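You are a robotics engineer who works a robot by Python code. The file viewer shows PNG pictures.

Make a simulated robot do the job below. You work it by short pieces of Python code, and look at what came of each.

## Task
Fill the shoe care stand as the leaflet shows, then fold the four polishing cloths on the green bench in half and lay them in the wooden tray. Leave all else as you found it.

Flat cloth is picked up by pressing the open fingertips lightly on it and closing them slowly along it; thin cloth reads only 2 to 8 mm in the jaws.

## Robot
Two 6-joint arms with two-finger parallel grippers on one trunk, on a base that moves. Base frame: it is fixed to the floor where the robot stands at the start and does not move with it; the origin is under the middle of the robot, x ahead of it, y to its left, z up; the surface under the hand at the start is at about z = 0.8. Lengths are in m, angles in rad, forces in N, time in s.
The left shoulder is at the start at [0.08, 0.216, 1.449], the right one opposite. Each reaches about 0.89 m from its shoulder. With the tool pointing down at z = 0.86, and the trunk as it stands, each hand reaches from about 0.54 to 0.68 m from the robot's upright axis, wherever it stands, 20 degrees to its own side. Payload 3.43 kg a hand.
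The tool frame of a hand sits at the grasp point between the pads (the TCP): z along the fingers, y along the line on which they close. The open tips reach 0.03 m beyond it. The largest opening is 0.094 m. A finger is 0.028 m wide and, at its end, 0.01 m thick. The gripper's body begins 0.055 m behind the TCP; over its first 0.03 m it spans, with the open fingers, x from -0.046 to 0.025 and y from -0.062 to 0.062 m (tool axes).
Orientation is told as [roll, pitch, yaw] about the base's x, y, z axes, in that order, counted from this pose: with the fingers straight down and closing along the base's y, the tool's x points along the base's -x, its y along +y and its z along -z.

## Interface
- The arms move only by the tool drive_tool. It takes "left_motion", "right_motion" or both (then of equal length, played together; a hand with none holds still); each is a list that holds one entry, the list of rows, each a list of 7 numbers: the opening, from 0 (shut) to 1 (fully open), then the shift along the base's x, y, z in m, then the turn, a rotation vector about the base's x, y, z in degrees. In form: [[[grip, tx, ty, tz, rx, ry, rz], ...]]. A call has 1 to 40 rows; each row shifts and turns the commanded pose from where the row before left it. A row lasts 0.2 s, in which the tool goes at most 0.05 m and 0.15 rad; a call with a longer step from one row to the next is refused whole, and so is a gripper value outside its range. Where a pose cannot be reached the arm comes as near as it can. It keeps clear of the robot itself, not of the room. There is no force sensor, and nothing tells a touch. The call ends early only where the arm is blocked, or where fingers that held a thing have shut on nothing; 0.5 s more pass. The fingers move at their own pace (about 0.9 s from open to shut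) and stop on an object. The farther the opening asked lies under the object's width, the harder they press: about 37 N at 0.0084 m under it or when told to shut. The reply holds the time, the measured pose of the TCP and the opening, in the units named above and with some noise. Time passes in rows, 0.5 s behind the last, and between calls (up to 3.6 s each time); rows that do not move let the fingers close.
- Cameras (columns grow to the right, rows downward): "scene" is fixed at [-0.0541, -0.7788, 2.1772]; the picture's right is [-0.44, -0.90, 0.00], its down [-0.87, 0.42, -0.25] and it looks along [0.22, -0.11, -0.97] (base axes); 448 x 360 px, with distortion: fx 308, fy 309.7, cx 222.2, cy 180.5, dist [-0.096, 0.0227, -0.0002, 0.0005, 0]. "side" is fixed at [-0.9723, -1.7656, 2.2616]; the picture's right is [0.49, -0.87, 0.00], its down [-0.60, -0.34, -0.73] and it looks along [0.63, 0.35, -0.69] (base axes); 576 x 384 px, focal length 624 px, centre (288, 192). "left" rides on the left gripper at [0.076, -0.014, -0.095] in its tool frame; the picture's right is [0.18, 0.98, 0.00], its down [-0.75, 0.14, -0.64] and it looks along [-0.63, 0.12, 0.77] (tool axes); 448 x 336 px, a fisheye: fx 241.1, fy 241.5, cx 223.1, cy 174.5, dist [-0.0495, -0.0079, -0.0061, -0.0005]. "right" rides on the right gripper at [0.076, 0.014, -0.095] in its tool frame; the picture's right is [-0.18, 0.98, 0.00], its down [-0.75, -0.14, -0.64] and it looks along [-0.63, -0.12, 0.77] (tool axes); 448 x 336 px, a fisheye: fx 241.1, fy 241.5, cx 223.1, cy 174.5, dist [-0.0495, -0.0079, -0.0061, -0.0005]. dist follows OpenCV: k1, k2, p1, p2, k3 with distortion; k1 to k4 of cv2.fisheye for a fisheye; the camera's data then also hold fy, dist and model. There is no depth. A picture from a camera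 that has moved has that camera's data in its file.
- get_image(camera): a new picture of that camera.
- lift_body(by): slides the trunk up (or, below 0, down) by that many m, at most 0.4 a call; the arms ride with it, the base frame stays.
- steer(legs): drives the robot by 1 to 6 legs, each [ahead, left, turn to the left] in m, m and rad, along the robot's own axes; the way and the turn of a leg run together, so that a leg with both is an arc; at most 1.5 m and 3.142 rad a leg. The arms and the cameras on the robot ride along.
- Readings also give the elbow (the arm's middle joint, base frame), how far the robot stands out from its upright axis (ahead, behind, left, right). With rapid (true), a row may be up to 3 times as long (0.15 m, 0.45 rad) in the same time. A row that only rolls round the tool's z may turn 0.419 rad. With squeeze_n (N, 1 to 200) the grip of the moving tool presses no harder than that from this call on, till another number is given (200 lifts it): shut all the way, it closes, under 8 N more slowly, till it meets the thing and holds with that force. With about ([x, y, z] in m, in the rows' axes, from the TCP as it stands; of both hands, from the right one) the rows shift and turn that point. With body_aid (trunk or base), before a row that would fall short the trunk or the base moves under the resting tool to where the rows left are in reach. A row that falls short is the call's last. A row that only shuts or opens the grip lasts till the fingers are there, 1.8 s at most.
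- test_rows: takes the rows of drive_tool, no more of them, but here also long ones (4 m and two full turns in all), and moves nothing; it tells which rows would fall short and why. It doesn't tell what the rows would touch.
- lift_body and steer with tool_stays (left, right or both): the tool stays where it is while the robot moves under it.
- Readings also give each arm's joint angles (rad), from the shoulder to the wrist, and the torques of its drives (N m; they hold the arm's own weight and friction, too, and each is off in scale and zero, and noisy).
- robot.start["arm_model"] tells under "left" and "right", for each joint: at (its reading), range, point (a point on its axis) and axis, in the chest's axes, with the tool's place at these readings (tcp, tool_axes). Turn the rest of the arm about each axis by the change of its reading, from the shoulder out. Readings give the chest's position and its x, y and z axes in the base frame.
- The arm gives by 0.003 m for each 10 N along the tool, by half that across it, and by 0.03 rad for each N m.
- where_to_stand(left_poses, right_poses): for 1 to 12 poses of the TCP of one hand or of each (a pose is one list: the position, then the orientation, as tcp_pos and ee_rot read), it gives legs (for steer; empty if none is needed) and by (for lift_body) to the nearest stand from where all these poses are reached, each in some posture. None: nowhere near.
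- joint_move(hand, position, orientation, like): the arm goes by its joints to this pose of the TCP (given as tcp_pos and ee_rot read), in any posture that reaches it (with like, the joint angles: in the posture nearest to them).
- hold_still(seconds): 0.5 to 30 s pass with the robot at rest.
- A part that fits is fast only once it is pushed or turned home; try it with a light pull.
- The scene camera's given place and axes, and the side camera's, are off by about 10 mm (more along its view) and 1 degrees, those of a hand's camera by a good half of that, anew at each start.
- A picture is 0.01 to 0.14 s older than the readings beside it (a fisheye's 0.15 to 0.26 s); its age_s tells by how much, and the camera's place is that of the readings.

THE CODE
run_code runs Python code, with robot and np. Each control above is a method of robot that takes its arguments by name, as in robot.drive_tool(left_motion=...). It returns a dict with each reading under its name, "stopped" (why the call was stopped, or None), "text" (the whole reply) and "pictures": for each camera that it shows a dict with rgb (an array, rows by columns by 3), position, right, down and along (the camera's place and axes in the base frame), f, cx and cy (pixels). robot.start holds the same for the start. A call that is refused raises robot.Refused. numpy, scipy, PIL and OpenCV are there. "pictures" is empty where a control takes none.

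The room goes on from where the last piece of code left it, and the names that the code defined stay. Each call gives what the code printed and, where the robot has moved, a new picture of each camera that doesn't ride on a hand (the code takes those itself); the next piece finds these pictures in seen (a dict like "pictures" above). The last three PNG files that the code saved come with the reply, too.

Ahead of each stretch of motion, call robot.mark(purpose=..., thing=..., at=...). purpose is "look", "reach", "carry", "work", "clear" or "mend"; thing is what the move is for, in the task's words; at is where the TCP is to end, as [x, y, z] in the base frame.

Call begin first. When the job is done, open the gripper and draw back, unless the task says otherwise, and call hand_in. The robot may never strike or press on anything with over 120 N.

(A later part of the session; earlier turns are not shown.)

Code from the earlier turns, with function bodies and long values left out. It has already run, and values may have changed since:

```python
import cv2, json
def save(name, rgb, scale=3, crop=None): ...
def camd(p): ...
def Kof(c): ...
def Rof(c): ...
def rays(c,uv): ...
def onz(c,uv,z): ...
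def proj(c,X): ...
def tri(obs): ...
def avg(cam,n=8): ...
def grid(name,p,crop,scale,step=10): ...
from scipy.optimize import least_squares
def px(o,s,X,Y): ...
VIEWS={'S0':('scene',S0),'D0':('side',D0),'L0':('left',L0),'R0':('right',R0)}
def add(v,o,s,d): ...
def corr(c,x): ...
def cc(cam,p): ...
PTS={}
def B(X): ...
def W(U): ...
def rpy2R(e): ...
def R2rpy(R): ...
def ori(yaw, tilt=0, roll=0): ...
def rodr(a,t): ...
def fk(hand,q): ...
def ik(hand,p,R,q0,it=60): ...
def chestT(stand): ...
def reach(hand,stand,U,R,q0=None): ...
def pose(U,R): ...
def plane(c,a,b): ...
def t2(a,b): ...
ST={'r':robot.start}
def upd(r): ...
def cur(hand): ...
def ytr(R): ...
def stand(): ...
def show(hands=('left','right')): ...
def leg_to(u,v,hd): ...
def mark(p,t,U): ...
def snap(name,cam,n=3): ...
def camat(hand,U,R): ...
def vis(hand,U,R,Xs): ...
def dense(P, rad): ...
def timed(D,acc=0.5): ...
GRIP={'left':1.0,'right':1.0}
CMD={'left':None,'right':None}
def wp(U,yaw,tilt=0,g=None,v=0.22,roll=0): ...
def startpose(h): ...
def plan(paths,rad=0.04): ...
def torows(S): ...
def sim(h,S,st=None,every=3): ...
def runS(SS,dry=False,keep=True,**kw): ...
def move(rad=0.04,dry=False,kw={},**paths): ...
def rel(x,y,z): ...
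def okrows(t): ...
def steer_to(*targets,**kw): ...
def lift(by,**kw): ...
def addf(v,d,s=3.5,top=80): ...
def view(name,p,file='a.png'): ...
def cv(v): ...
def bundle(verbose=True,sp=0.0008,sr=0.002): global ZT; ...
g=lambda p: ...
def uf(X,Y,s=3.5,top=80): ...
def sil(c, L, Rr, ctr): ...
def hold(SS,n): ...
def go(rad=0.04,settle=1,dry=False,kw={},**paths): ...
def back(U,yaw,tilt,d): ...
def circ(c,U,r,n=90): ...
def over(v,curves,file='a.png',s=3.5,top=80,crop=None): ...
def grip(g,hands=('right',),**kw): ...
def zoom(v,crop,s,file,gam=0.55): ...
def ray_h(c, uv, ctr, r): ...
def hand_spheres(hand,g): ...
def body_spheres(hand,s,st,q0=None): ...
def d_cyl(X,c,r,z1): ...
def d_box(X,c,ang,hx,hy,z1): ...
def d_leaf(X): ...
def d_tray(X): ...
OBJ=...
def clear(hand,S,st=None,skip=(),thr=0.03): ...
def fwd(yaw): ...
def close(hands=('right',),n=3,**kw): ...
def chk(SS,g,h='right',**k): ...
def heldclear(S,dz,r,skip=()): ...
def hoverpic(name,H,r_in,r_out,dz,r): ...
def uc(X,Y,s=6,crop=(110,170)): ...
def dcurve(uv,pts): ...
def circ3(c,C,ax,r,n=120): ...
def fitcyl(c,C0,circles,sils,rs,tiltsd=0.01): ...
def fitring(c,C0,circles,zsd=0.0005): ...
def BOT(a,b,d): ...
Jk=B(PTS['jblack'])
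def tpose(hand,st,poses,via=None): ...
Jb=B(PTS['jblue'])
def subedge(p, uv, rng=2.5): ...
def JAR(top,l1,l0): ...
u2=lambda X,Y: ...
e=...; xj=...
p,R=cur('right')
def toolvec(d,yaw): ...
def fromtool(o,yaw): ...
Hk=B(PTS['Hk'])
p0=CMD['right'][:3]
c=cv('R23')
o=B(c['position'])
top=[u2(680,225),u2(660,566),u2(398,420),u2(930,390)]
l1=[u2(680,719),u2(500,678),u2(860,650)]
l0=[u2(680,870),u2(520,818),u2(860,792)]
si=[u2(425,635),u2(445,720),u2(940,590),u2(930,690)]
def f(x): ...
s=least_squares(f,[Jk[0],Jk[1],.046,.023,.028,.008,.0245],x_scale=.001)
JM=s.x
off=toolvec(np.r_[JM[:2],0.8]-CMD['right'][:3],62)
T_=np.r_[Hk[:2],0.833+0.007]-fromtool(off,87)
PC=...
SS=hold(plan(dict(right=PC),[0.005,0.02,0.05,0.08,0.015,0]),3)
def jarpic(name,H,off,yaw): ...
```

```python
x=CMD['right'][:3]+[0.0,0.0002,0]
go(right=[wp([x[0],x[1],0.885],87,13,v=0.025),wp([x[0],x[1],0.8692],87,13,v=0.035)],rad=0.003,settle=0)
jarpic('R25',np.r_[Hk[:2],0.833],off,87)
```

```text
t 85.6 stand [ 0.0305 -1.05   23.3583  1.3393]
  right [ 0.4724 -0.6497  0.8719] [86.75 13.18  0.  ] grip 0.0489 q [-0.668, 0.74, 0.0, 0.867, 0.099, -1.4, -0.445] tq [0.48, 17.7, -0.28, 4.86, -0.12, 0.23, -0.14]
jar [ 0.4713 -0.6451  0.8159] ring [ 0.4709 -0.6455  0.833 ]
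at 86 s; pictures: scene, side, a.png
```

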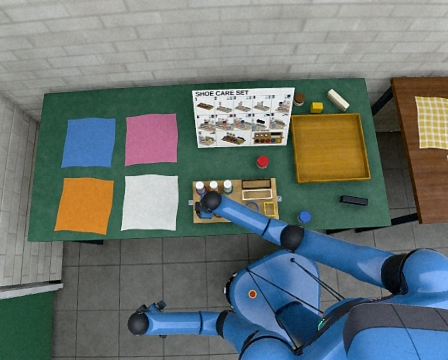

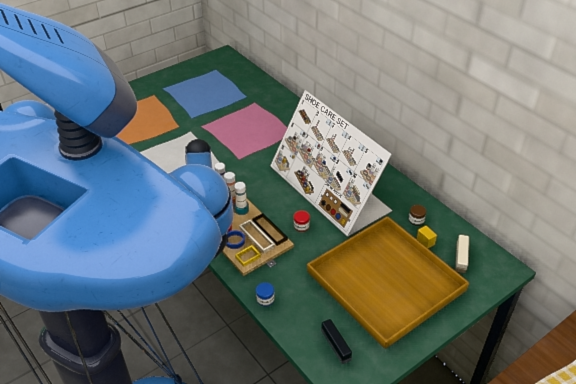

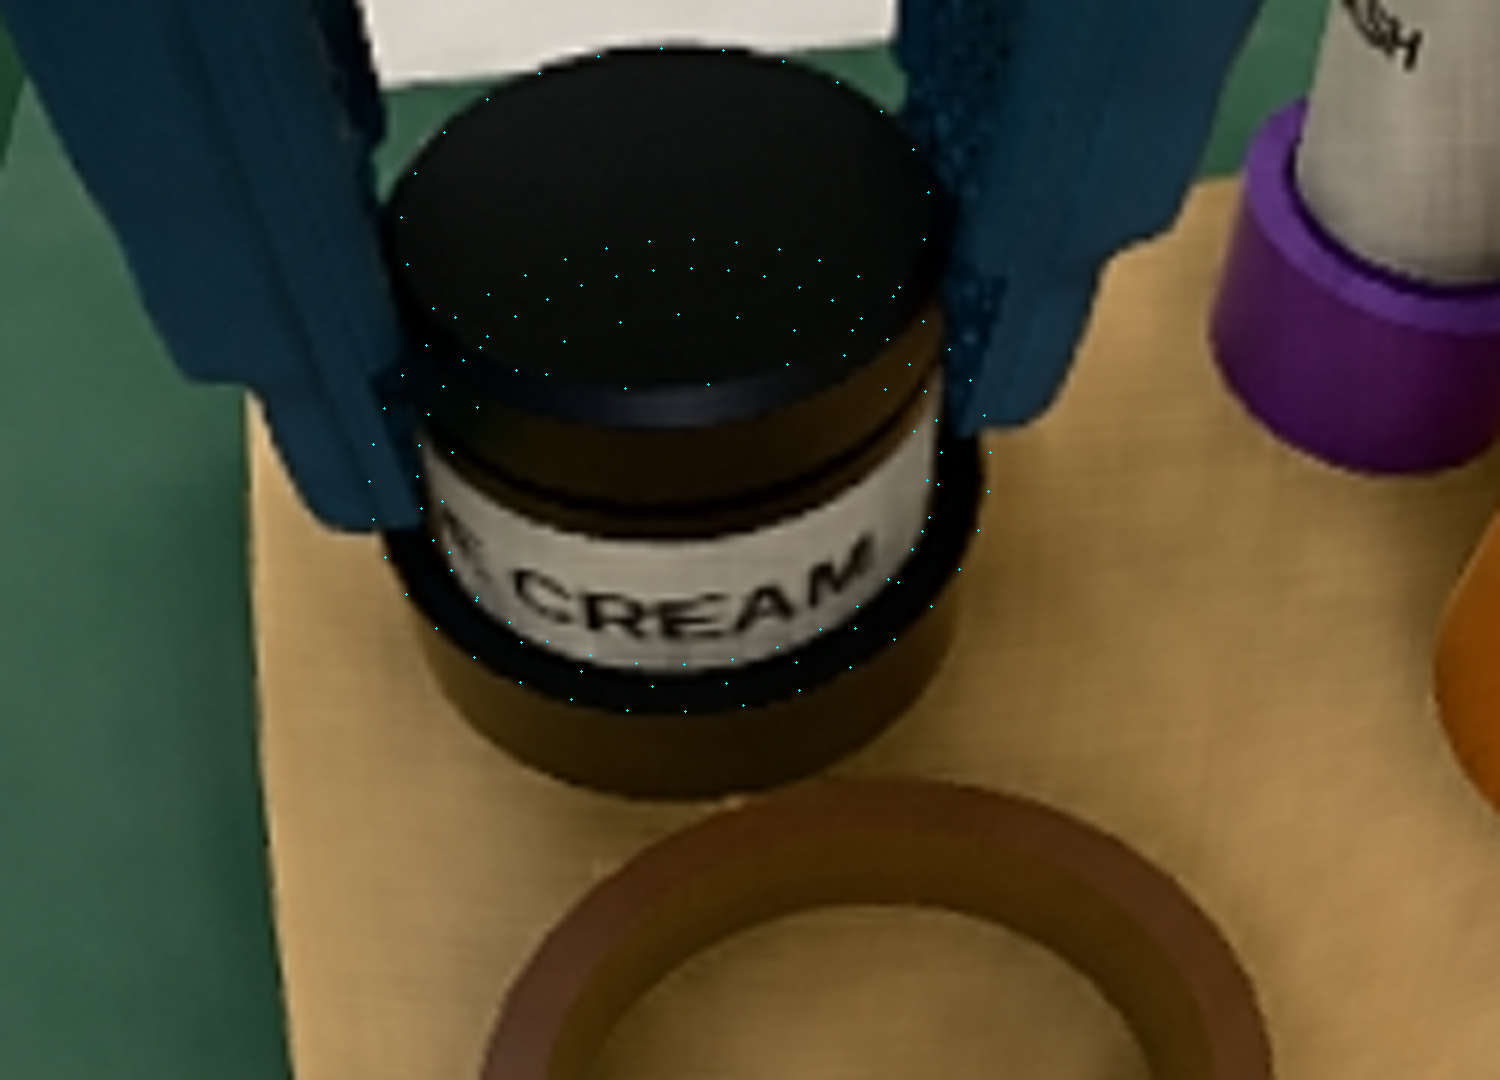

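```python
mark('clear','black jar',CMD['right'][:3])
grip(0.70)
for k_,h_ in [('jk','Hk')]: OBJ[k_]=('c',B(PTS[h_]),.025,.864)
p0=CMD['right'][:3]
Jbr=B(PTS['jbrown']); Gb=np.r_[Jbr[:2],0.8555]-0.005*fwd(30); print(Jbr)
SA=(0.203,-1.06); s=stand(); d=np.array([SA[0]-s[0],SA[1]-s[1],0]); top=np.array([0.965,-1.17,0.90])
P1=[wp(p0-0.012*fwd(87)+[0,0,0.04],87,13,0.70,0.12),wp([0.475,-0.84,0.915],80,14,0.8),wp([0.62,-1.10,0.905],45,15,0.85),wp(top-d,30,15,0.85)]
SS=hold(plan(dict(right=P1),[0.025,0.08,0.1,0]),0)
clear('right',SS['right'],thr=0.04)
for f_ in (0,.3,.6,1): clear('right',[np.r_[top-d*(1-f_),30,15,0,.85]],st=(s[0]+d[0]*f_,s[1]+d[1]*f_,s[2],s[3]),thr=0.05)
clear('right',[np.r_[Gb+[0,0,z],30,15,0,.85] for z in (0.05,0)],st=(SA[0],SA[1],s[2],s[3]),thr=0.05)
print(robot.test_rows(right_motion=[torows(SS['right'])])['text'])
```

```text
t 86.4 stand [ 0.0309 -1.0497 23.3583  1.3391]
  right [ 0.4725 -0.6502  0.8687] [86.86 13.01  0.  ] grip 0.066 q [-0.668, 0.742, 0.0, 0.857, 0.096, -1.395, -0.445] tq [0.05, 20.15, -0.2, 7.15, -0.01, 0.14, -0.07]
[ 0.9965 -1.1312  0.8459]
rows 18 ik err 0.0000 joint margin 0.15 {'tray': (0.036, 15, 'finger'), 'bench': (0.037, 0, 'finger'), 'board': (0.022, 0, 'finger'), 'pu': (0.02, 0, 'body'), 'or': (0.021, 0, 'body'), 'te': (0.024, 4, 'finger'), 'jk': (0.007, 1, 'finger'), 'Hpu': (0.028, 0, 'finger'), 'Hk': (0.006, 0, 'finger'), 'Hbr': (0.037, 0, 'finger')}
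rows 0 ik err 0.0000 joint margin 0.45 {'tray': (0.044, 0, 'finger')}
rows 0 ik err 0.0000 joint margin 0.45 {'tray': (0.042, 0, 'finger')}
rows 0 ik err 0.0000 joint margin 0.45 {'leaflet': (0.047, 0, 'body'), 'tray': (0.034, 0, 'finger'), 'sp': (0.029, 0, 'finger')}
rows 0 ik err 0.0000 joint margin 0.45 {'tray': (0.045, 0, 'finger'), 'jbr': (0.03, 0, 'finger'), 'sp': (0.029, 0, 'finger')}
rows 1 ik err 0.0000 joint margin 0.53 {'tray': (0.047, 1, 'finger'), 'bench': (0.024, 1, 'finger'), 'jbr': (0.015, 1, 'finger'), 'sp': (0.035, 1, 'finger')}
every row is in reach
at 86 s; pictures: scene, side
```

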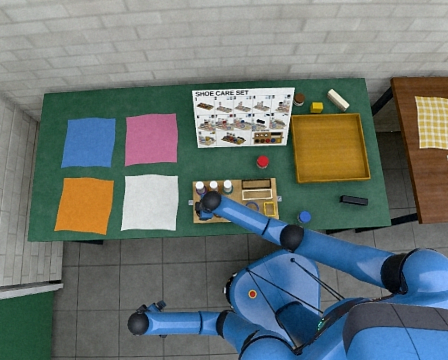

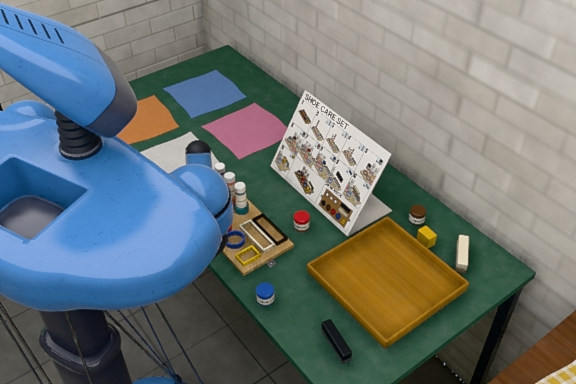

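```python
mark('reach','brown jar',Gb)
if runS(SS):
    steer_to((SA[0],SA[1],None)); show(['right'])
    go(right=[wp(Gb+[0,0,0.035],30,15,0.85,0.1),wp(Gb,30,15,0.85,0.06)],rad=0.015,settle=2)
    snap('R26','right'); c=cv('R26')
    over('R26',[circ(c,np.r_[Jbr[:2],0.8+JM[2]],JM[3],50),circ(c,np.r_[Jbr[:2],0.80+JM[5]],JM[6],50)])
```

```text
t 92.3 stand [ 0.2062 -1.0606 23.2666  1.3391]
  right [ 0.9672 -1.1721  0.8982] [30.08 14.9   0.  ] grip 0.078 q [0.354, 0.618, 0.0, 1.173, 0.117, -1.555, -0.461] tq [0.34, 18.92, -0.3, 6.92, 0.1, 0.15, -0.11]
t 94.7 stand [ 0.2029 -1.0603 23.2666  1.3391]
  right [ 0.991  -1.1334  0.858 ] [30.08 15.01 -0.11] grip 0.078 q [0.291, 0.733, 0.0, 0.834, 0.105, -1.326, -0.422] tq [0.53, 20.59, -0.29, 6.61, 0.08, 0.2, -0.11]
at 95 s; pictures: scene, side, a.png
```

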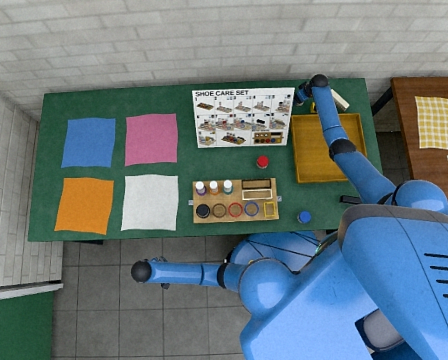

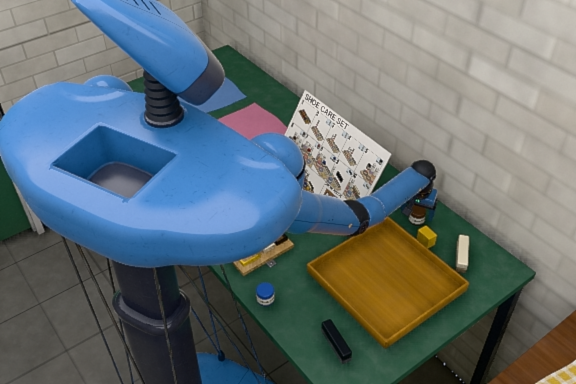

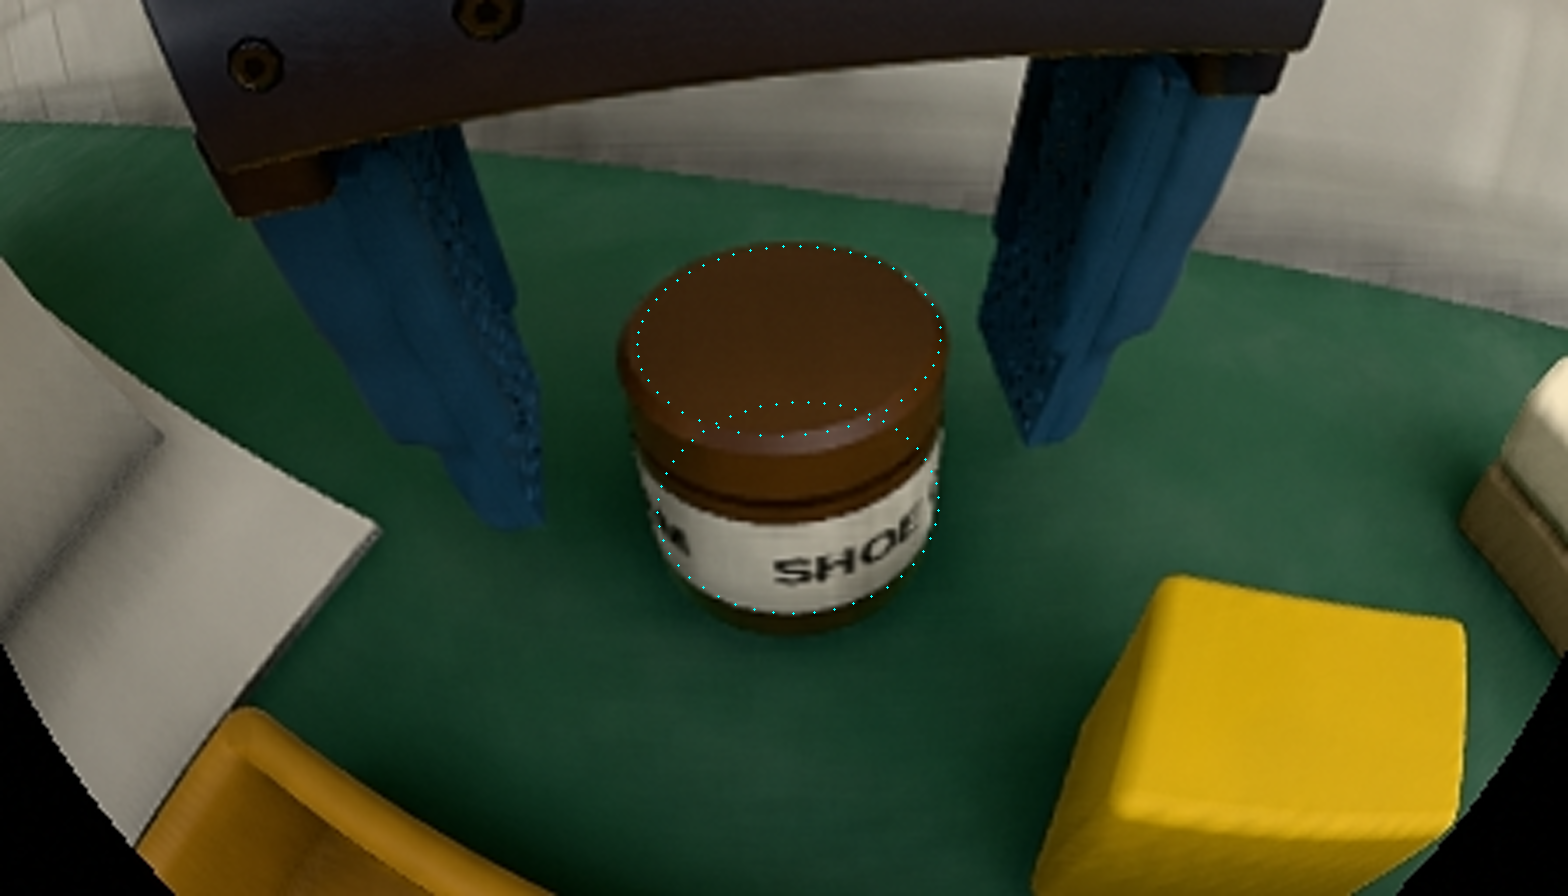

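```python
def sync(h='right'):
    p,R=cur(h); CMD[h]=np.r_[p,CMD[h][3:] if CMD[h] is not None else ytr(R)]
def close_at(U,n=4,h='right'):
    d=np.array(U)-CMD[h][:3]
    rows=[[0.0]+[float(a) for a in W(d)]+[0,0,0]]+[[0,0,0,0,0,0,0]]*n
    upd(robot.drive_tool(**{h+'_motion':[rows]})); GRIP[h]=0.0; CMD[h][:3]=U; show([h])
sync(); close_at(Gb+0.0005*fwd(120))
p0=CMD['right'][:3]
off=np.array([0.0048,0.0008,-0.0555])
Hbr=B(PTS['Hbr']); T_=np.r_[Hbr[:2],0.833+0.007]-fromtool(off,87)
PC=[wp(p0+[0,0,0.015],30,15,v=0.05),wp(p0+[-0.005,-0.01,0.06],30,15,v=0.1),wp([0.90,-1.18,0.918],32,15,v=.18),wp([0.66,-1.13,0.918],45,15,v=.2),wp([0.485,-0.95,0.915],78,15,v=.2),wp([T_[0],T_[1],0.913],87,15,v=.16),wp(T_,87,15,v=0.05)]
SS=hold(plan(dict(right=PC),[0.005,0.025,0.06,0.1,0.08,0.015,0]),3)
chk(SS,0.52,skip=('jbr',),thr=0.04); heldclear(SS['right'],0.0555,0.025,('jbr',))
mark('carry','brown jar',T_-[0,0,0.025])
if abs(ST['r']['right_grip_width']-0.049)<0.003 and runS(SS):
    show(['right']); jarpic('R27',np.r_[Hbr[:2],0.833],off,87)
```

```text
t 96.0 stand [ 0.2027 -1.0604 23.2666  1.3391]
  right [ 0.9913 -1.1335  0.8553] [30.08 14.9  -0.11] grip 0.0489 q [0.291, 0.737, 0.0, 0.817, 0.105, -1.314, -0.424] tq [0.23, 20.06, -0.2, 6.72, 0.11, 0.3, -0.1]
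rows 30 ik err 0.0000 joint margin 0.09 {'bench': (0.024, 0, 'finger'), 'or': (0.036, 26, 'finger'), 'te': (0.032, 24, 'finger'), 'jk': (0.037, 27, 'finger'), 'sp': (0.033, 0, 'finger'), 'Hbr': (0.031, 30, 'finger')}
held {'jk': (0.027, 27), 'sp': (0.017, 5), 'Hk': (0.021, 27), 'Hbr': (0.007, 27), 'Hr': (0.012, 27), 'Hb': (0.025, 23)}
t 102.1 stand [ 0.2028 -1.0599 23.2666  1.3391]
  right [ 0.4707 -0.7223  0.8948] [86.98 15.13 -0.29] grip 0.0489 q [-0.935, 0.337, 0.0, 1.614, 0.04, -1.691, -0.166] tq [0.44, 14.88, -0.22, 7.3, 0.0, 0.23, -0.09]
jar [ 0.4702 -0.7174  0.8393] ring [ 0.4706 -0.7173  0.833 ]
at 102 s; pictures: scene, side, a.png
```

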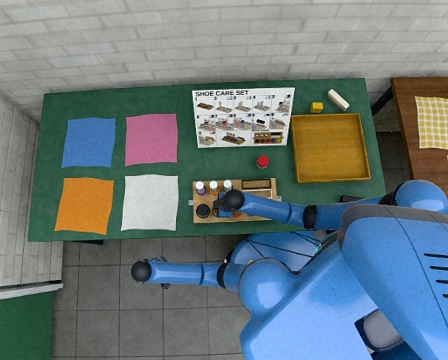

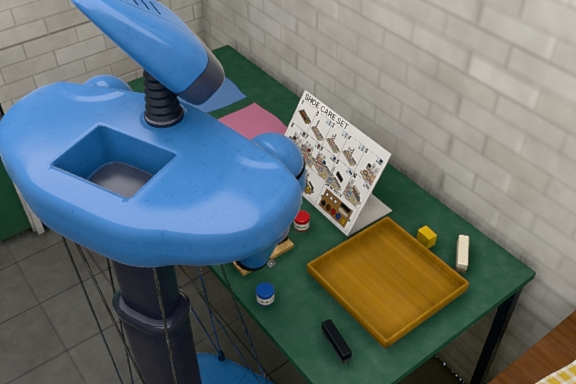

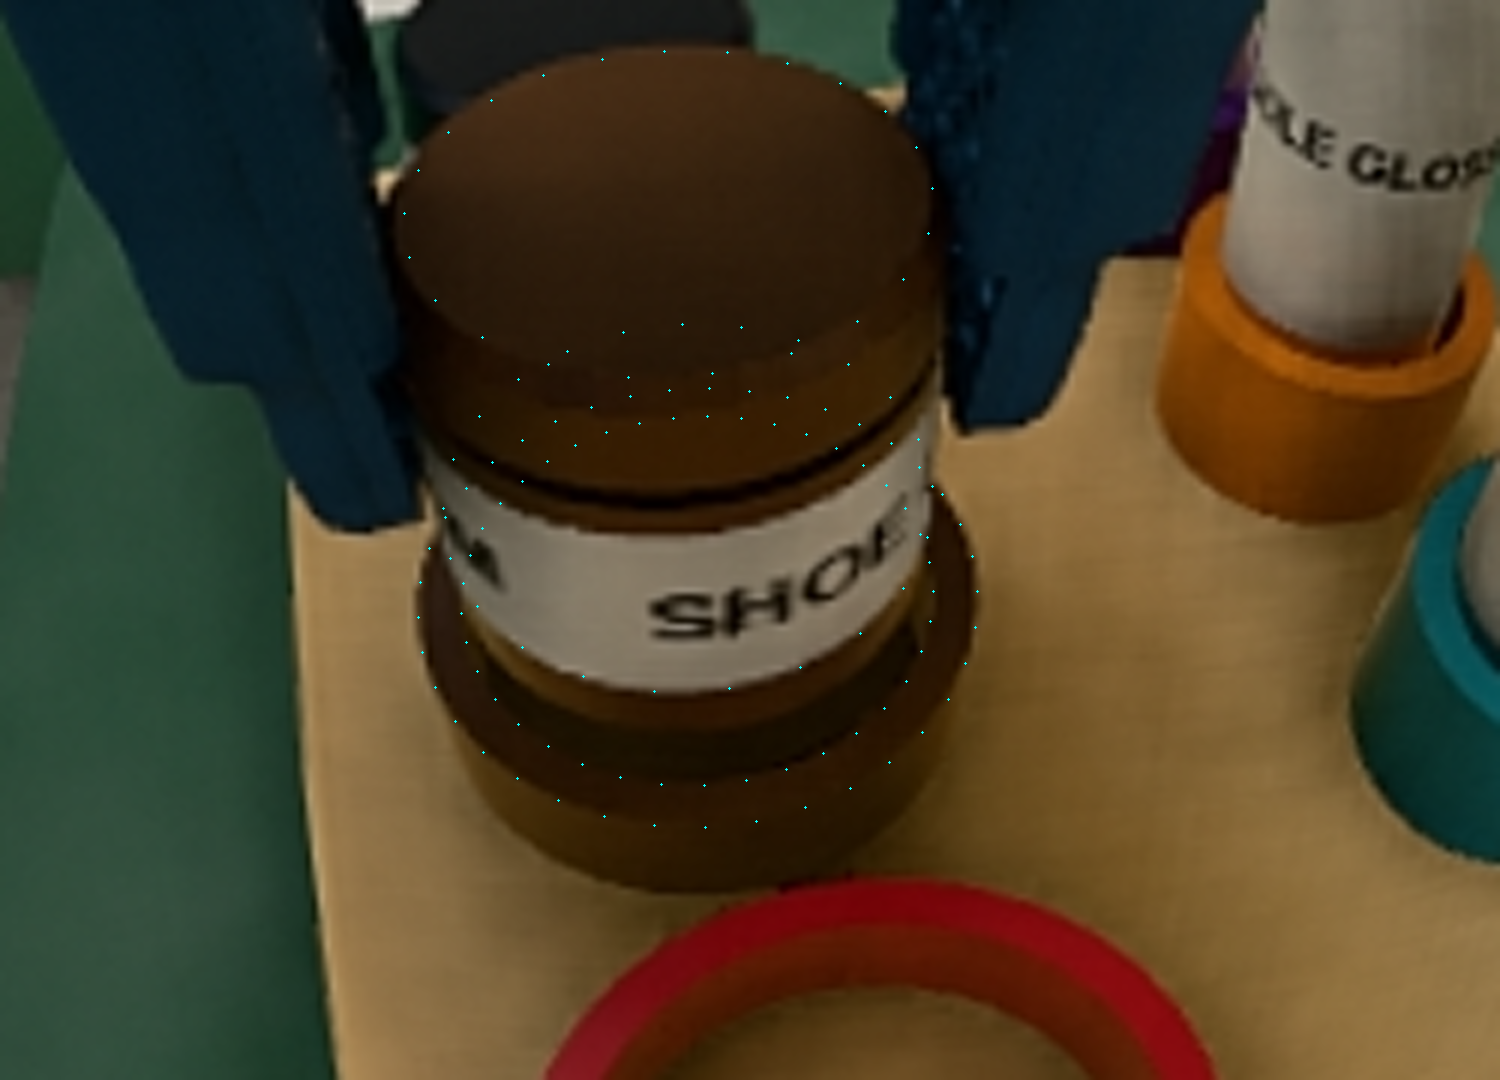

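```python
def seat(yaw,tilt,zc,dx=(0,0)):
    x=CMD['right'][:3]+[dx[0],dx[1],0]
    go(right=[wp([x[0],x[1],x[2]-0.011],yaw,tilt,v=0.025),wp([x[0],x[1],zc-0.0018],yaw,tilt,v=0.035)],rad=0.003,settle=0)
    dz=cur('right')[0][2]-zc; print('height over seat',round(dz,4)); return abs(dz)<0.002
ok=seat(87,15,0.8705,(0,0.0004))
if ok:
    mark('clear','brown jar',CMD['right'][:3]); grip(0.70)
    OBJ['jbr']=('c',B(PTS['Hbr']),.025,.864)
    p0=CMD['right'][:3]; Jr=B(PTS['jred']); Gr=np.r_[Jr[:2],0.8555]-0.005*fwd(65); print(Jr)
    P1=[wp(p0-0.012*fwd(87)+[0,0,0.04],87,15,0.70,0.12),wp([0.49,-0.88,0.912],80,15,0.8),wp(Gr+[0,0,0.05],65,15,0.85,0.18),wp(Gr,65,15,0.85,0.06)]
    SS=hold(plan(dict(right=P1),[0.025,0.06,0.02,0]),2)
    clear('right',SS['right'],thr=0.04)
    mark('reach','red jar',Gr)
    if runS(SS):
        show(['right']); snap('R28','right'); c=cv('R28')
        over('R28',[circ(c,np.r_[Jr[:2],0.8+JM[2]],JM[3],50),circ(c,np.r_[Jr[:2],0.80+JM[5]],JM[6],50)])
```

```text
t 103.4 stand [ 0.2025 -1.0605 23.2666  1.3393]
  right [ 0.4703 -0.7216  0.8713] [86.98 15.3  -0.17] grip 0.0489 q [-0.935, 0.323, 0.0, 1.559, 0.042, -1.618, -0.168] tq [1.03, 11.88, -0.28, 4.66, -0.09, 0.01, -0.17]
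height over seat 0.0008
t 104.5 stand [ 0.2026 -1.0604 23.2666  1.3391]
  right [ 0.4704 -0.7223  0.8684] [86.98 15.3  -0.29] grip 0.0658 q [-0.935, 0.319, 0.0, 1.555, 0.042, -1.611, -0.169] tq [0.6, 14.74, -0.3, 6.72, -0.01, 0.21, -0.11]
[ 0.684  -0.925   0.8462]
rows 17 ik err 0.0000 joint margin 0.15 {'bench': (0.024, 17, 'finger'), 'board': (0.022, 0, 'finger'), 'or': (0.021, 0, 'body'), 'te': (0.017, 0, 'body'), 'jk': (0.039, 0, 'finger'), 'jbr': (0.007, 0, 'finger'), 'jr': (0.015, 17, 'finger'), 'Hor': (0.028, 0, 'finger'), 'Hte': (0.037, 0, 'finger'), 'Hk': (0.035, 0, 'finger'), 'Hbr': (0.005, 0, 'finger'), 'Hr': (0.037, 0, 'finger')}
t 108.0 stand [ 0.2027 -1.0603 23.2666  1.3391]
  right [ 0.6815 -0.9299  0.8553] [65.15 15.18 -0.29] grip 0.0798 q [-0.291, 0.106, 0.0, 1.803, 0.108, -1.667, -0.417] tq [0.41, 10.83, -0.26, 7.07, 0.08, 0.18, -0.07]
at 108 s; pictures: scene, side, a.png
```

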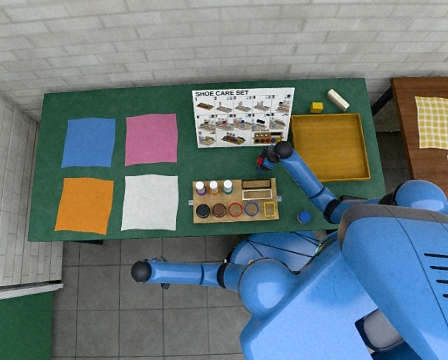

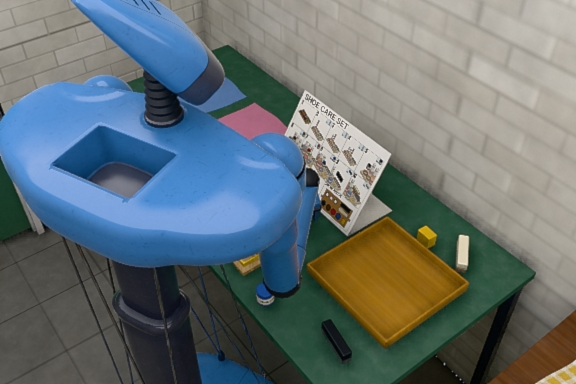

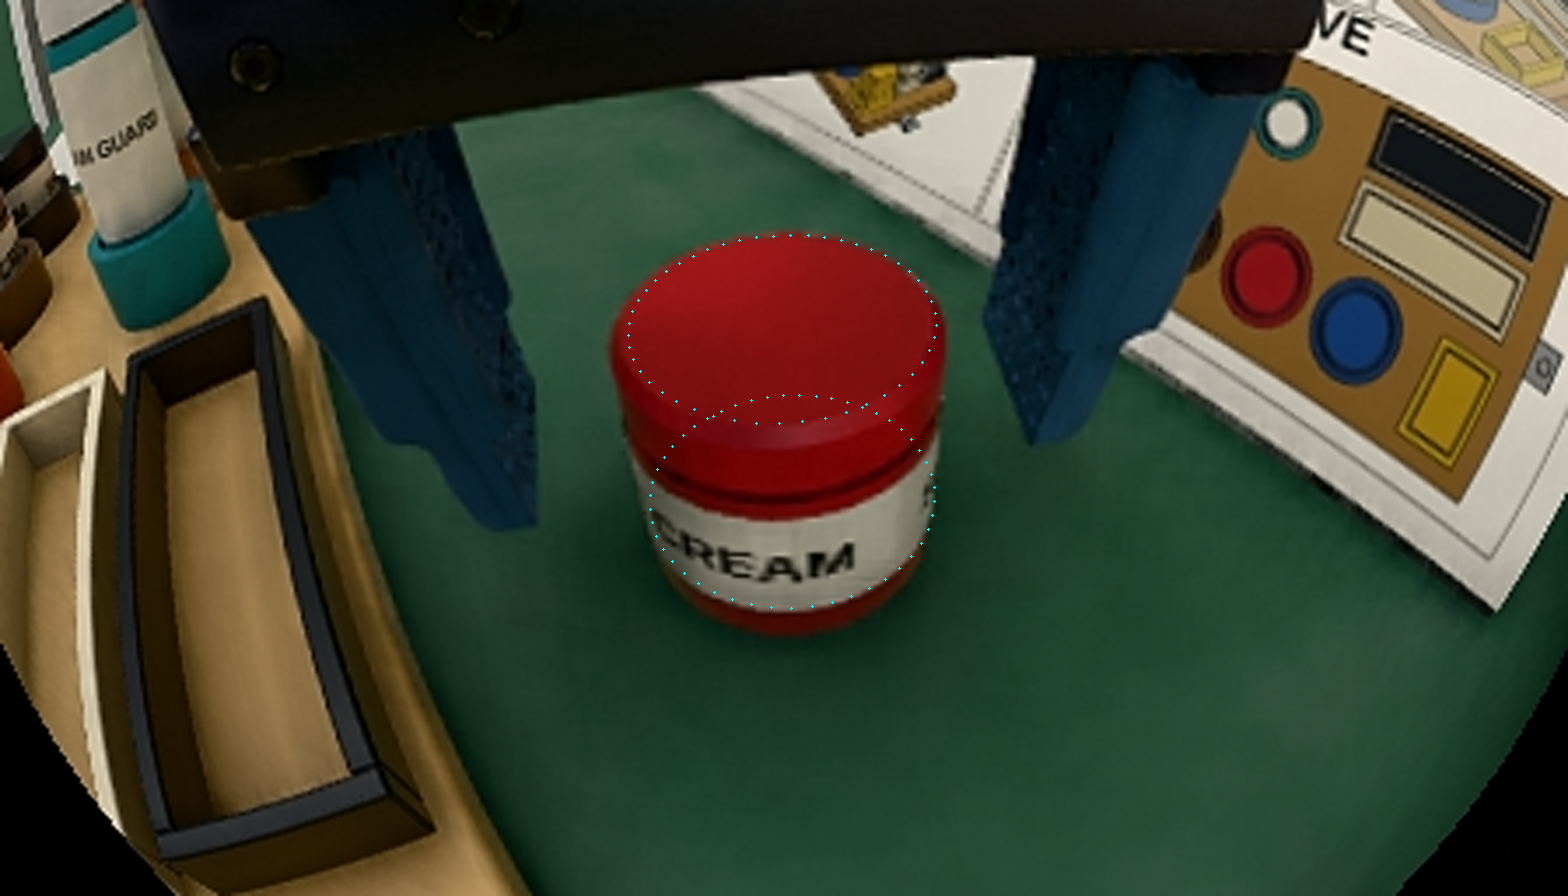

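```python
close(n=4)
p0=CMD['right'][:3]
off=np.array([0.0048,0.0008,-0.0555])
Hr=B(PTS['Hr']); T_=np.r_[Hr[:2],0.833+0.007]-fromtool(off,87)
PC=[wp(p0+[0,0,0.015],65,15,v=0.05),wp(p0+[-0.005,0,0.055],65,15,v=0.1),wp([0.51,-0.90,0.912],82,15,v=.17),wp([T_[0],T_[1],0.912],87,15,v=.14),wp(T_,87,15,v=0.05)]
SS=hold(plan(dict(right=PC),[0.005,0.025,0.05,0.015,0]),3)
chk(SS,0.52,skip=('jr',),thr=0.04); heldclear(SS['right'],0.0555,0.025,('jr',))
mark('carry','red jar',T_-[0,0,0.025])
if abs(ST['r']['right_grip_width']-0.049)<0.003 and runS(SS):
    show(['right']); jarpic('R29',np.r_[Hr[:2],0.833],off,87)
```

```text
t 109.4 stand [ 0.2029 -1.0603 23.2666  1.3391]
  right [ 0.6815 -0.9295  0.8549] [65.15 15.18 -0.23] grip 0.0489 q [-0.291, 0.106, 0.0, 1.801, 0.108, -1.665, -0.415] tq [0.22, 10.16, -0.26, 6.88, 0.16, 0.11, -0.1]
rows 17 ik err 0.0000 joint margin 0.14 {'bench': (0.024, 0, 'finger'), 'jbr': (0.037, 17, 'finger'), 'Hr': (0.031, 17, 'finger')}
held {'jbr': (0.026, 14), 'Hbr': (0.02, 14), 'Hr': (0.007, 14), 'Hb': (0.012, 14)}
t 112.9 stand [ 0.2027 -1.0602 23.2666  1.3391]
  right [ 0.4702 -0.794   0.8957] [87.15 14.9  -0.29] grip 0.0489 q [-0.895, 0.157, 0.0, 1.871, 0.051, -1.772, -0.202] tq [0.33, 12.21, -0.22, 6.73, 0.0, 0.22, -0.08]
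jar [ 0.4697 -0.7892  0.8402] ring [ 0.4701 -0.7887  0.833 ]
at 113 s; pictures: scene, side, a.png
```

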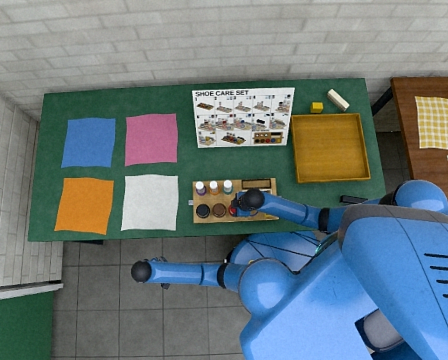

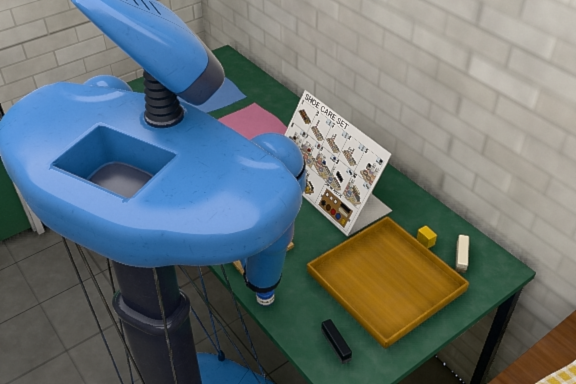

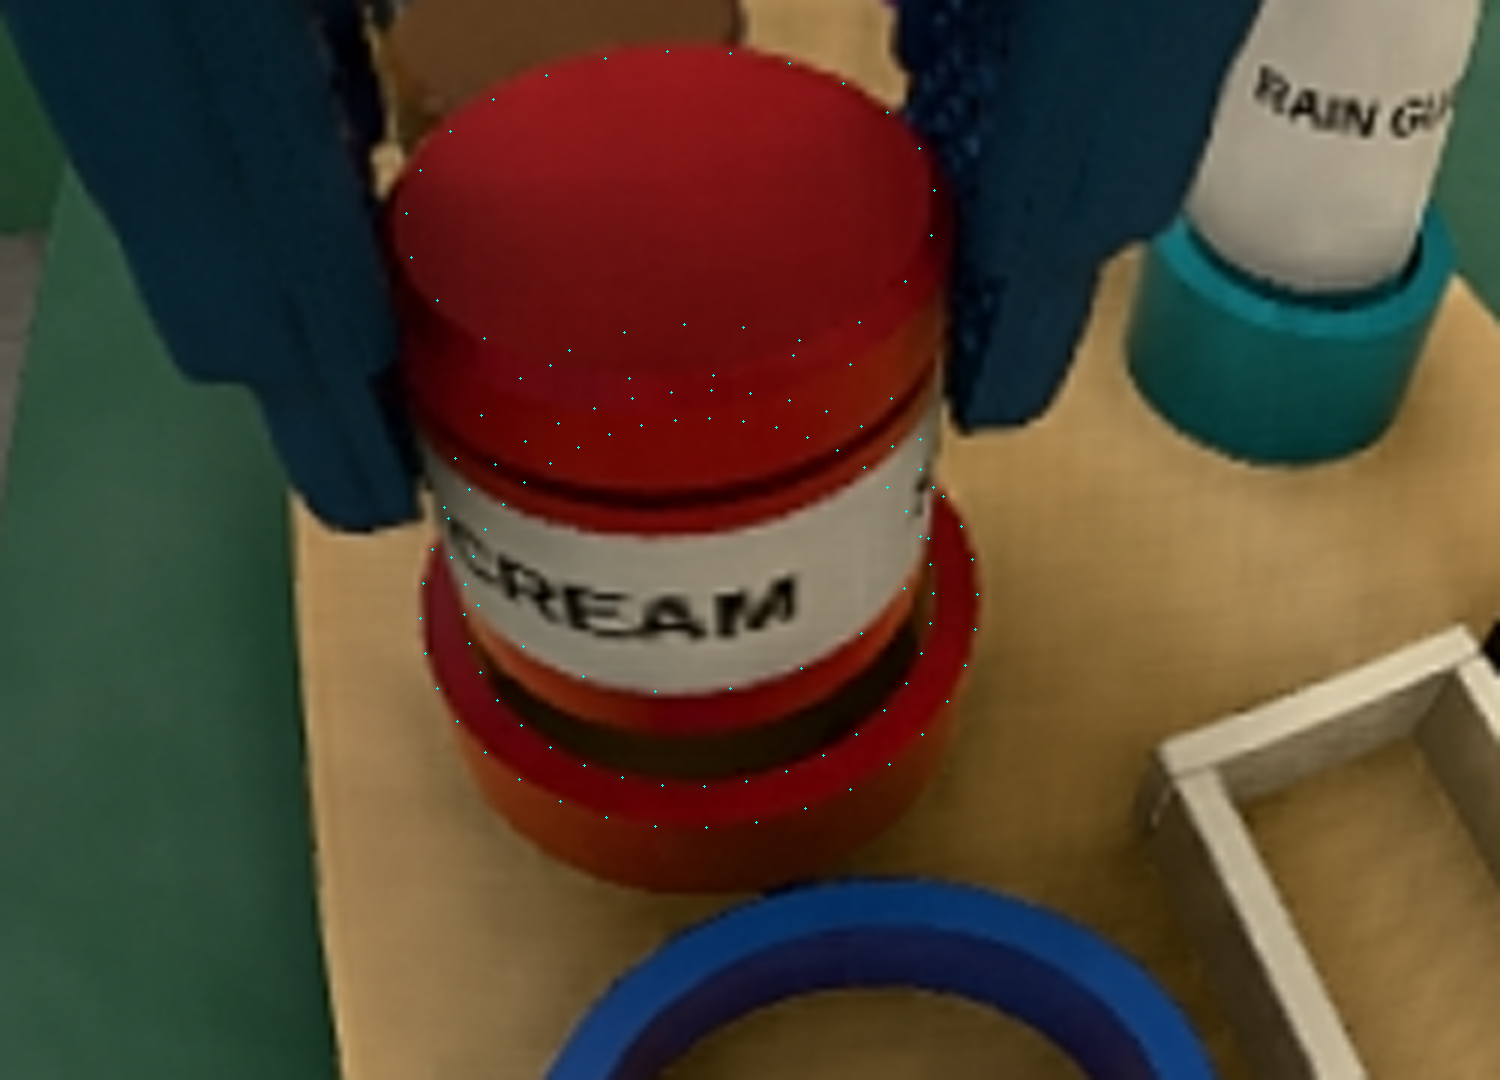

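```python
ok=seat(87,15,0.8705,(0.0003,0.0006))
if ok:
    mark('clear','red jar',CMD['right'][:3]); grip(0.70)
    OBJ['jr']=('c',B(PTS['Hr']),.025,.864)
SC=(0.04,-1.15,stand()[2],1.339)
for nm,ps in [('jb',[(*Jb[:2],.915,70,15),(*Jb[:2],.856,70,15)]),('Hb',[(.471,-.865,.91,87,15),(.471,-.865,.87,87,15)]),
              ('bb',[(.55,-1.2,.90,79,12),(.486,-1.329,.90,79,12),(.486,-1.329,.85,79,12)]),('slot',[(.588,-.89,.905,90,12),(.588,-.89,.865,90,12)])]:
    print(nm,[reach('right',SC,np.array(p[:3]),ori(*p[3:]))[0].round(2).tolist() for p in ps],tpose('right',SC,ps,via=[[0.55,-0.92,0.90,80,15,0]]))
```

```text
t 114.2 stand [ 0.2026 -1.0606 23.2609  1.3393]
  right [ 0.4706 -0.793   0.8709] [87.15 15.13 -0.29] grip 0.0489 q [-0.894, 0.138, 0.0, 1.813, 0.052, -1.693, -0.206] tq [0.69, 9.47, -0.23, 5.56, 0.09, 0.17, -0.14]
height over seat 0.0004
t 115.0 stand [ 0.2028 -1.0601 23.2666  1.3391]
  right [ 0.4707 -0.7935  0.8686] [87.09 15.18 -0.29] grip 0.066 q [-0.894, 0.134, 0.0, 1.812, 0.052, -1.686, -0.208] tq [0.14, 11.56, -0.21, 6.65, -0.06, 0.19, -0.08]
jb [[-0.3, -0.15, 0.0, 2.28, 0.13, -1.9, -0.45], [-0.3, -0.21, 0.0, 2.14, 0.13, -1.7, -0.48]] every row is in reach
Hb [[-0.57, 0.4, 0.0, 1.57, 0.14, -1.74, -0.5], [-0.57, 0.37, 0.0, 1.48, 0.13, -1.63, -0.52]] every row is in reach
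bb [[0.19, 0.05, 0.0, 2.02, 0.21, -1.98, -1.07], [0.6, -0.13, 0.0, 2.22, 0.24, -2.01, -1.45], [0.6, -0.17, 0.0, 2.1, 0.22, -1.91, -1.49]] right hand would fall short: row 3 (row 3: joint 5 at its end (1 is at the shoulder); short by 0.084 m and 0.0 rad; another posture of the arm reaches the last pose; with
slot [[-0.37, 0.58, 0.0, 1.25, 0.15, -1.69, -0.76], [-0.37, 0.57, 0.0, 1.15, 0.15, -1.57, -0.78]] every row is in reach
at 115 s; pictures: scene, side
```

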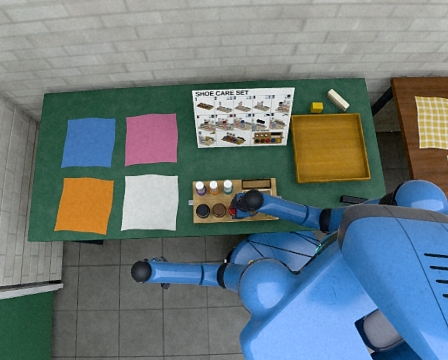

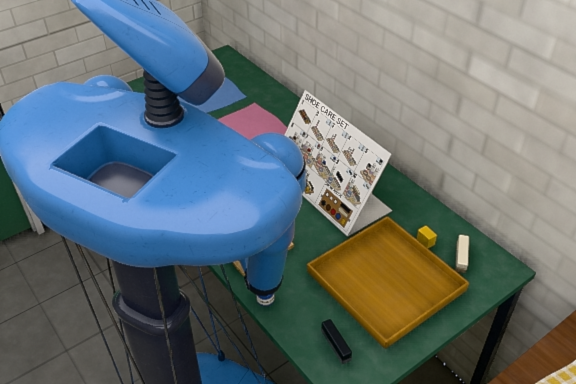

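```python
mark('clear','red jar',CMD['right'][:3]+[0,0,0.04])
lift(0.04); show(['right'])
Jb=B(PTS['jblue']); Gu=np.r_[Jb[:2],0.8555]-0.005*fwd(70); print(Jb)
s=stand(); d=np.array([SC[0]-s[0],SC[1]-s[1],0]); top=np.r_[Gu[:2],0.90]
p0=cur('right')[0]
CMD['right']=np.r_[p0,87,15,0]
P1=[wp([0.485,-0.89,0.91],83,15,0.8),wp(top-d,70,15,0.85)]
SS=plan(dict(right=P1),[0.06,0])
clear('right',SS['right'],thr=0.04)
mark('reach','blue jar',Gu)
if runS(SS):
    steer_to((SC[0],SC[1],None)); show(['right'])
    go(right=[wp(Gu+[0,0,0.025],70,15,0.85,0.08),wp(Gu,70,15,0.85,0.06)],rad=0.01,settle=2)
    snap('R30','right'); c=cv('R30')
    over('R30',[circ(c,np.r_[Jb[:2],0.8+JM[2]],JM[3],50),circ(c,np.r_[Jb[:2],0.80+JM[5]],JM[6],50)])
```

```text
t 116.1 stand [ 0.203  -1.0597 23.2666  1.3793]
  right [ 0.4709 -0.7932  0.9087] [87.09 15.13 -0.29] grip 0.066 q [-0.894, 0.134, 0.0, 1.812, 0.052, -1.686, -0.208] tq [0.45, 11.45, -0.29, 7.08, 0.01, 0.16, -0.09]
[ 0.422  -1.0902  0.8477]
rows 8 ik err 0.0000 joint margin 0.28 {'te': (0.033, 0, 'finger'), 'jr': (0.017, 0, 'finger')}
t 120.2 stand [ 0.0374 -1.1526 23.2666  1.3793]
  right [ 0.4184 -1.0967  0.9008] [70.08 15.07 -0.11] grip 0.0788 q [-0.297, -0.22, 0.0, 2.161, 0.129, -1.712, -0.487] tq [0.42, 4.53, -0.21, 6.9, 0.03, 0.34, -0.09]
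t 121.5 stand [ 0.0399 -1.1512 23.2609  1.3793]
  right [ 0.422  -1.0938  0.8548] [70.08 15.01 -0.11] grip 0.0788 q [-0.297, -0.236, 0.0, 2.032, 0.127, -1.566, -0.506] tq [0.94, 4.12, -0.25, 7.16, 0.11, 0.3, -0.14]
at 122 s; pictures: scene, side, a.png
```

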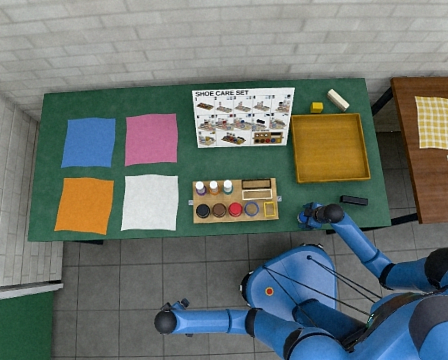

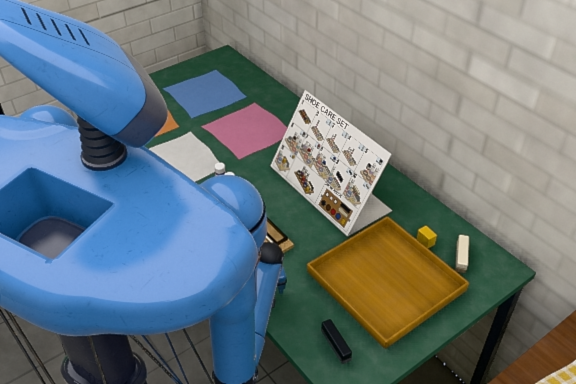

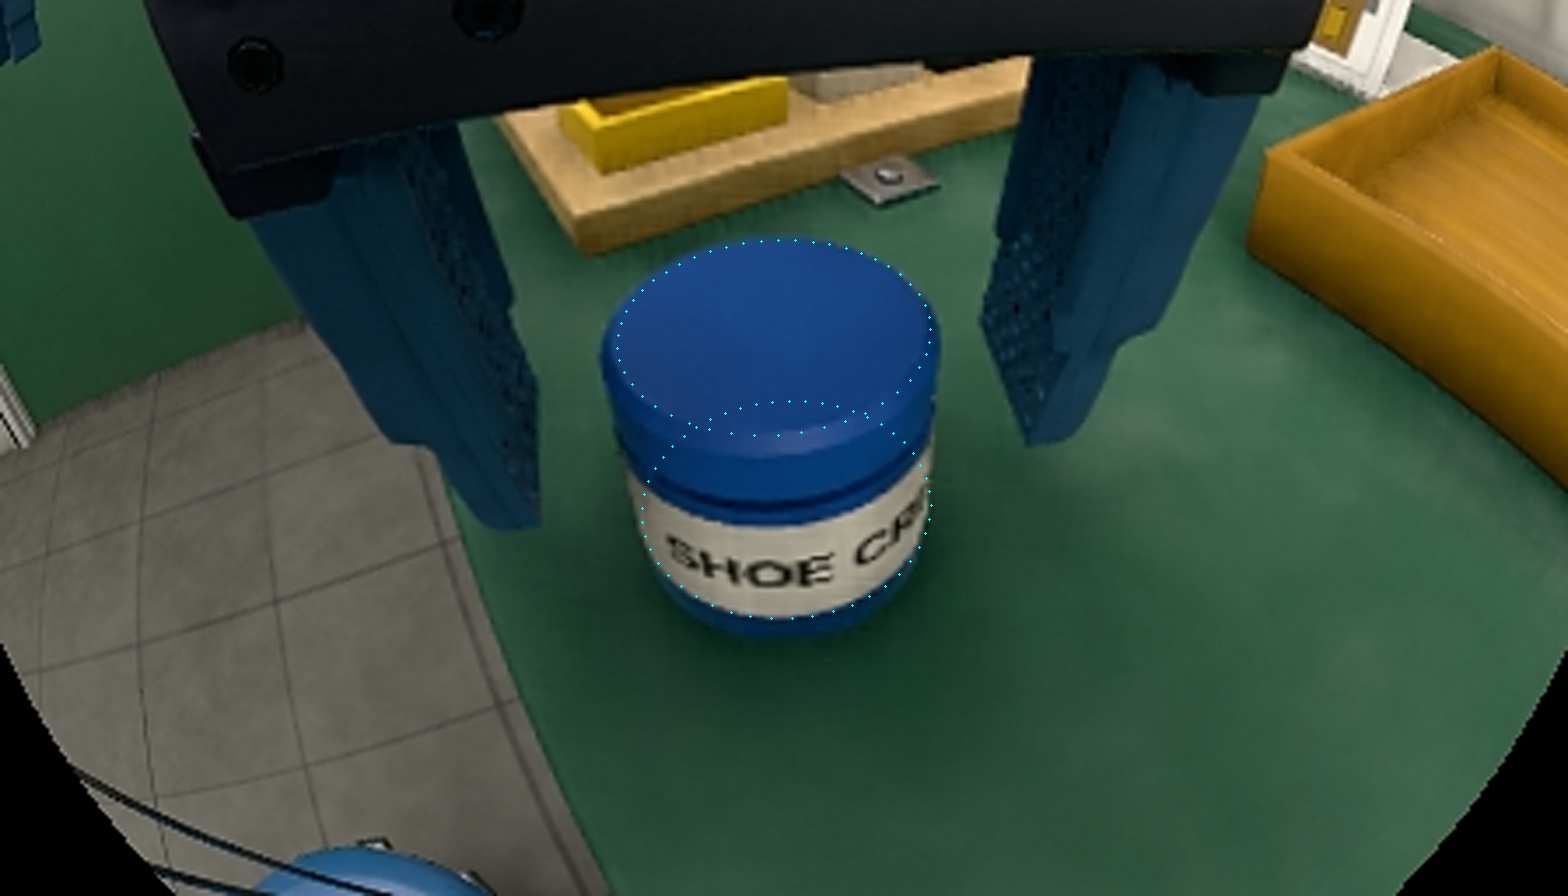

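```python
sync(); close_at(Gu)
p0=CMD['right'][:3]
Hb=B(PTS['Hb']); T_=np.r_[Hb[:2],0.833+0.007]-fromtool(off,87)
PC=[wp(p0+[0,0,0.015],70,15,v=0.05),wp(p0+[0.003,0.01,0.057],71,15,v=0.1),wp([T_[0],T_[1],0.913],87,15,v=.16),wp(T_,87,15,v=0.05)]
SS=hold(plan(dict(right=PC),[0.005,0.025,0.015,0]),3)
chk(SS,0.52,skip=('jb',),thr=0.04); heldclear(SS['right'],0.0555,0.025,('jb',))
mark('carry','blue jar',T_-[0,0,0.025])
if abs(ST['r']['right_grip_width']-0.049)<0.003 and runS(SS):
    show(['right']); jarpic('R31',np.r_[Hb[:2],0.833],off,87); view('',VIEWS['R31'][1],'b.png')
```

```text
t 123.4 stand [ 0.0401 -1.1511 23.2609  1.3793]
  right [ 0.42   -1.0951  0.8559] [70.08 15.01 -0.11] grip 0.0489 q [-0.298, -0.243, 0.0, 2.04, 0.127, -1.569, -0.503] tq [-0.27, 3.32, -0.18, 6.74, 0.2, 0.13, -0.06]
rows 15 ik err 0.0000 joint margin 0.25 {'bench': (0.024, 0, 'finger'), 'jr': (0.036, 12, 'finger'), 'Hb': (0.031, 15, 'finger')}
held {'jr': (0.026, 12), 'Hr': (0.021, 12), 'Hb': (0.007, 12)}
t 126.4 stand [ 0.0401 -1.1507 23.2666  1.3793]
  right [ 0.4707 -0.8649  0.895 ] [86.98 14.73  0.11] grip 0.0489 q [-0.572, 0.37, 0.0, 1.438, 0.133, -1.587, -0.524] tq [0.52, 15.47, -0.19, 7.35, 0.11, 0.19, -0.09]
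jar [ 0.4701 -0.8601  0.8395] ring [ 0.4712 -0.8602  0.833 ]
at 126 s; pictures: scene, side, a.png, b.png
```

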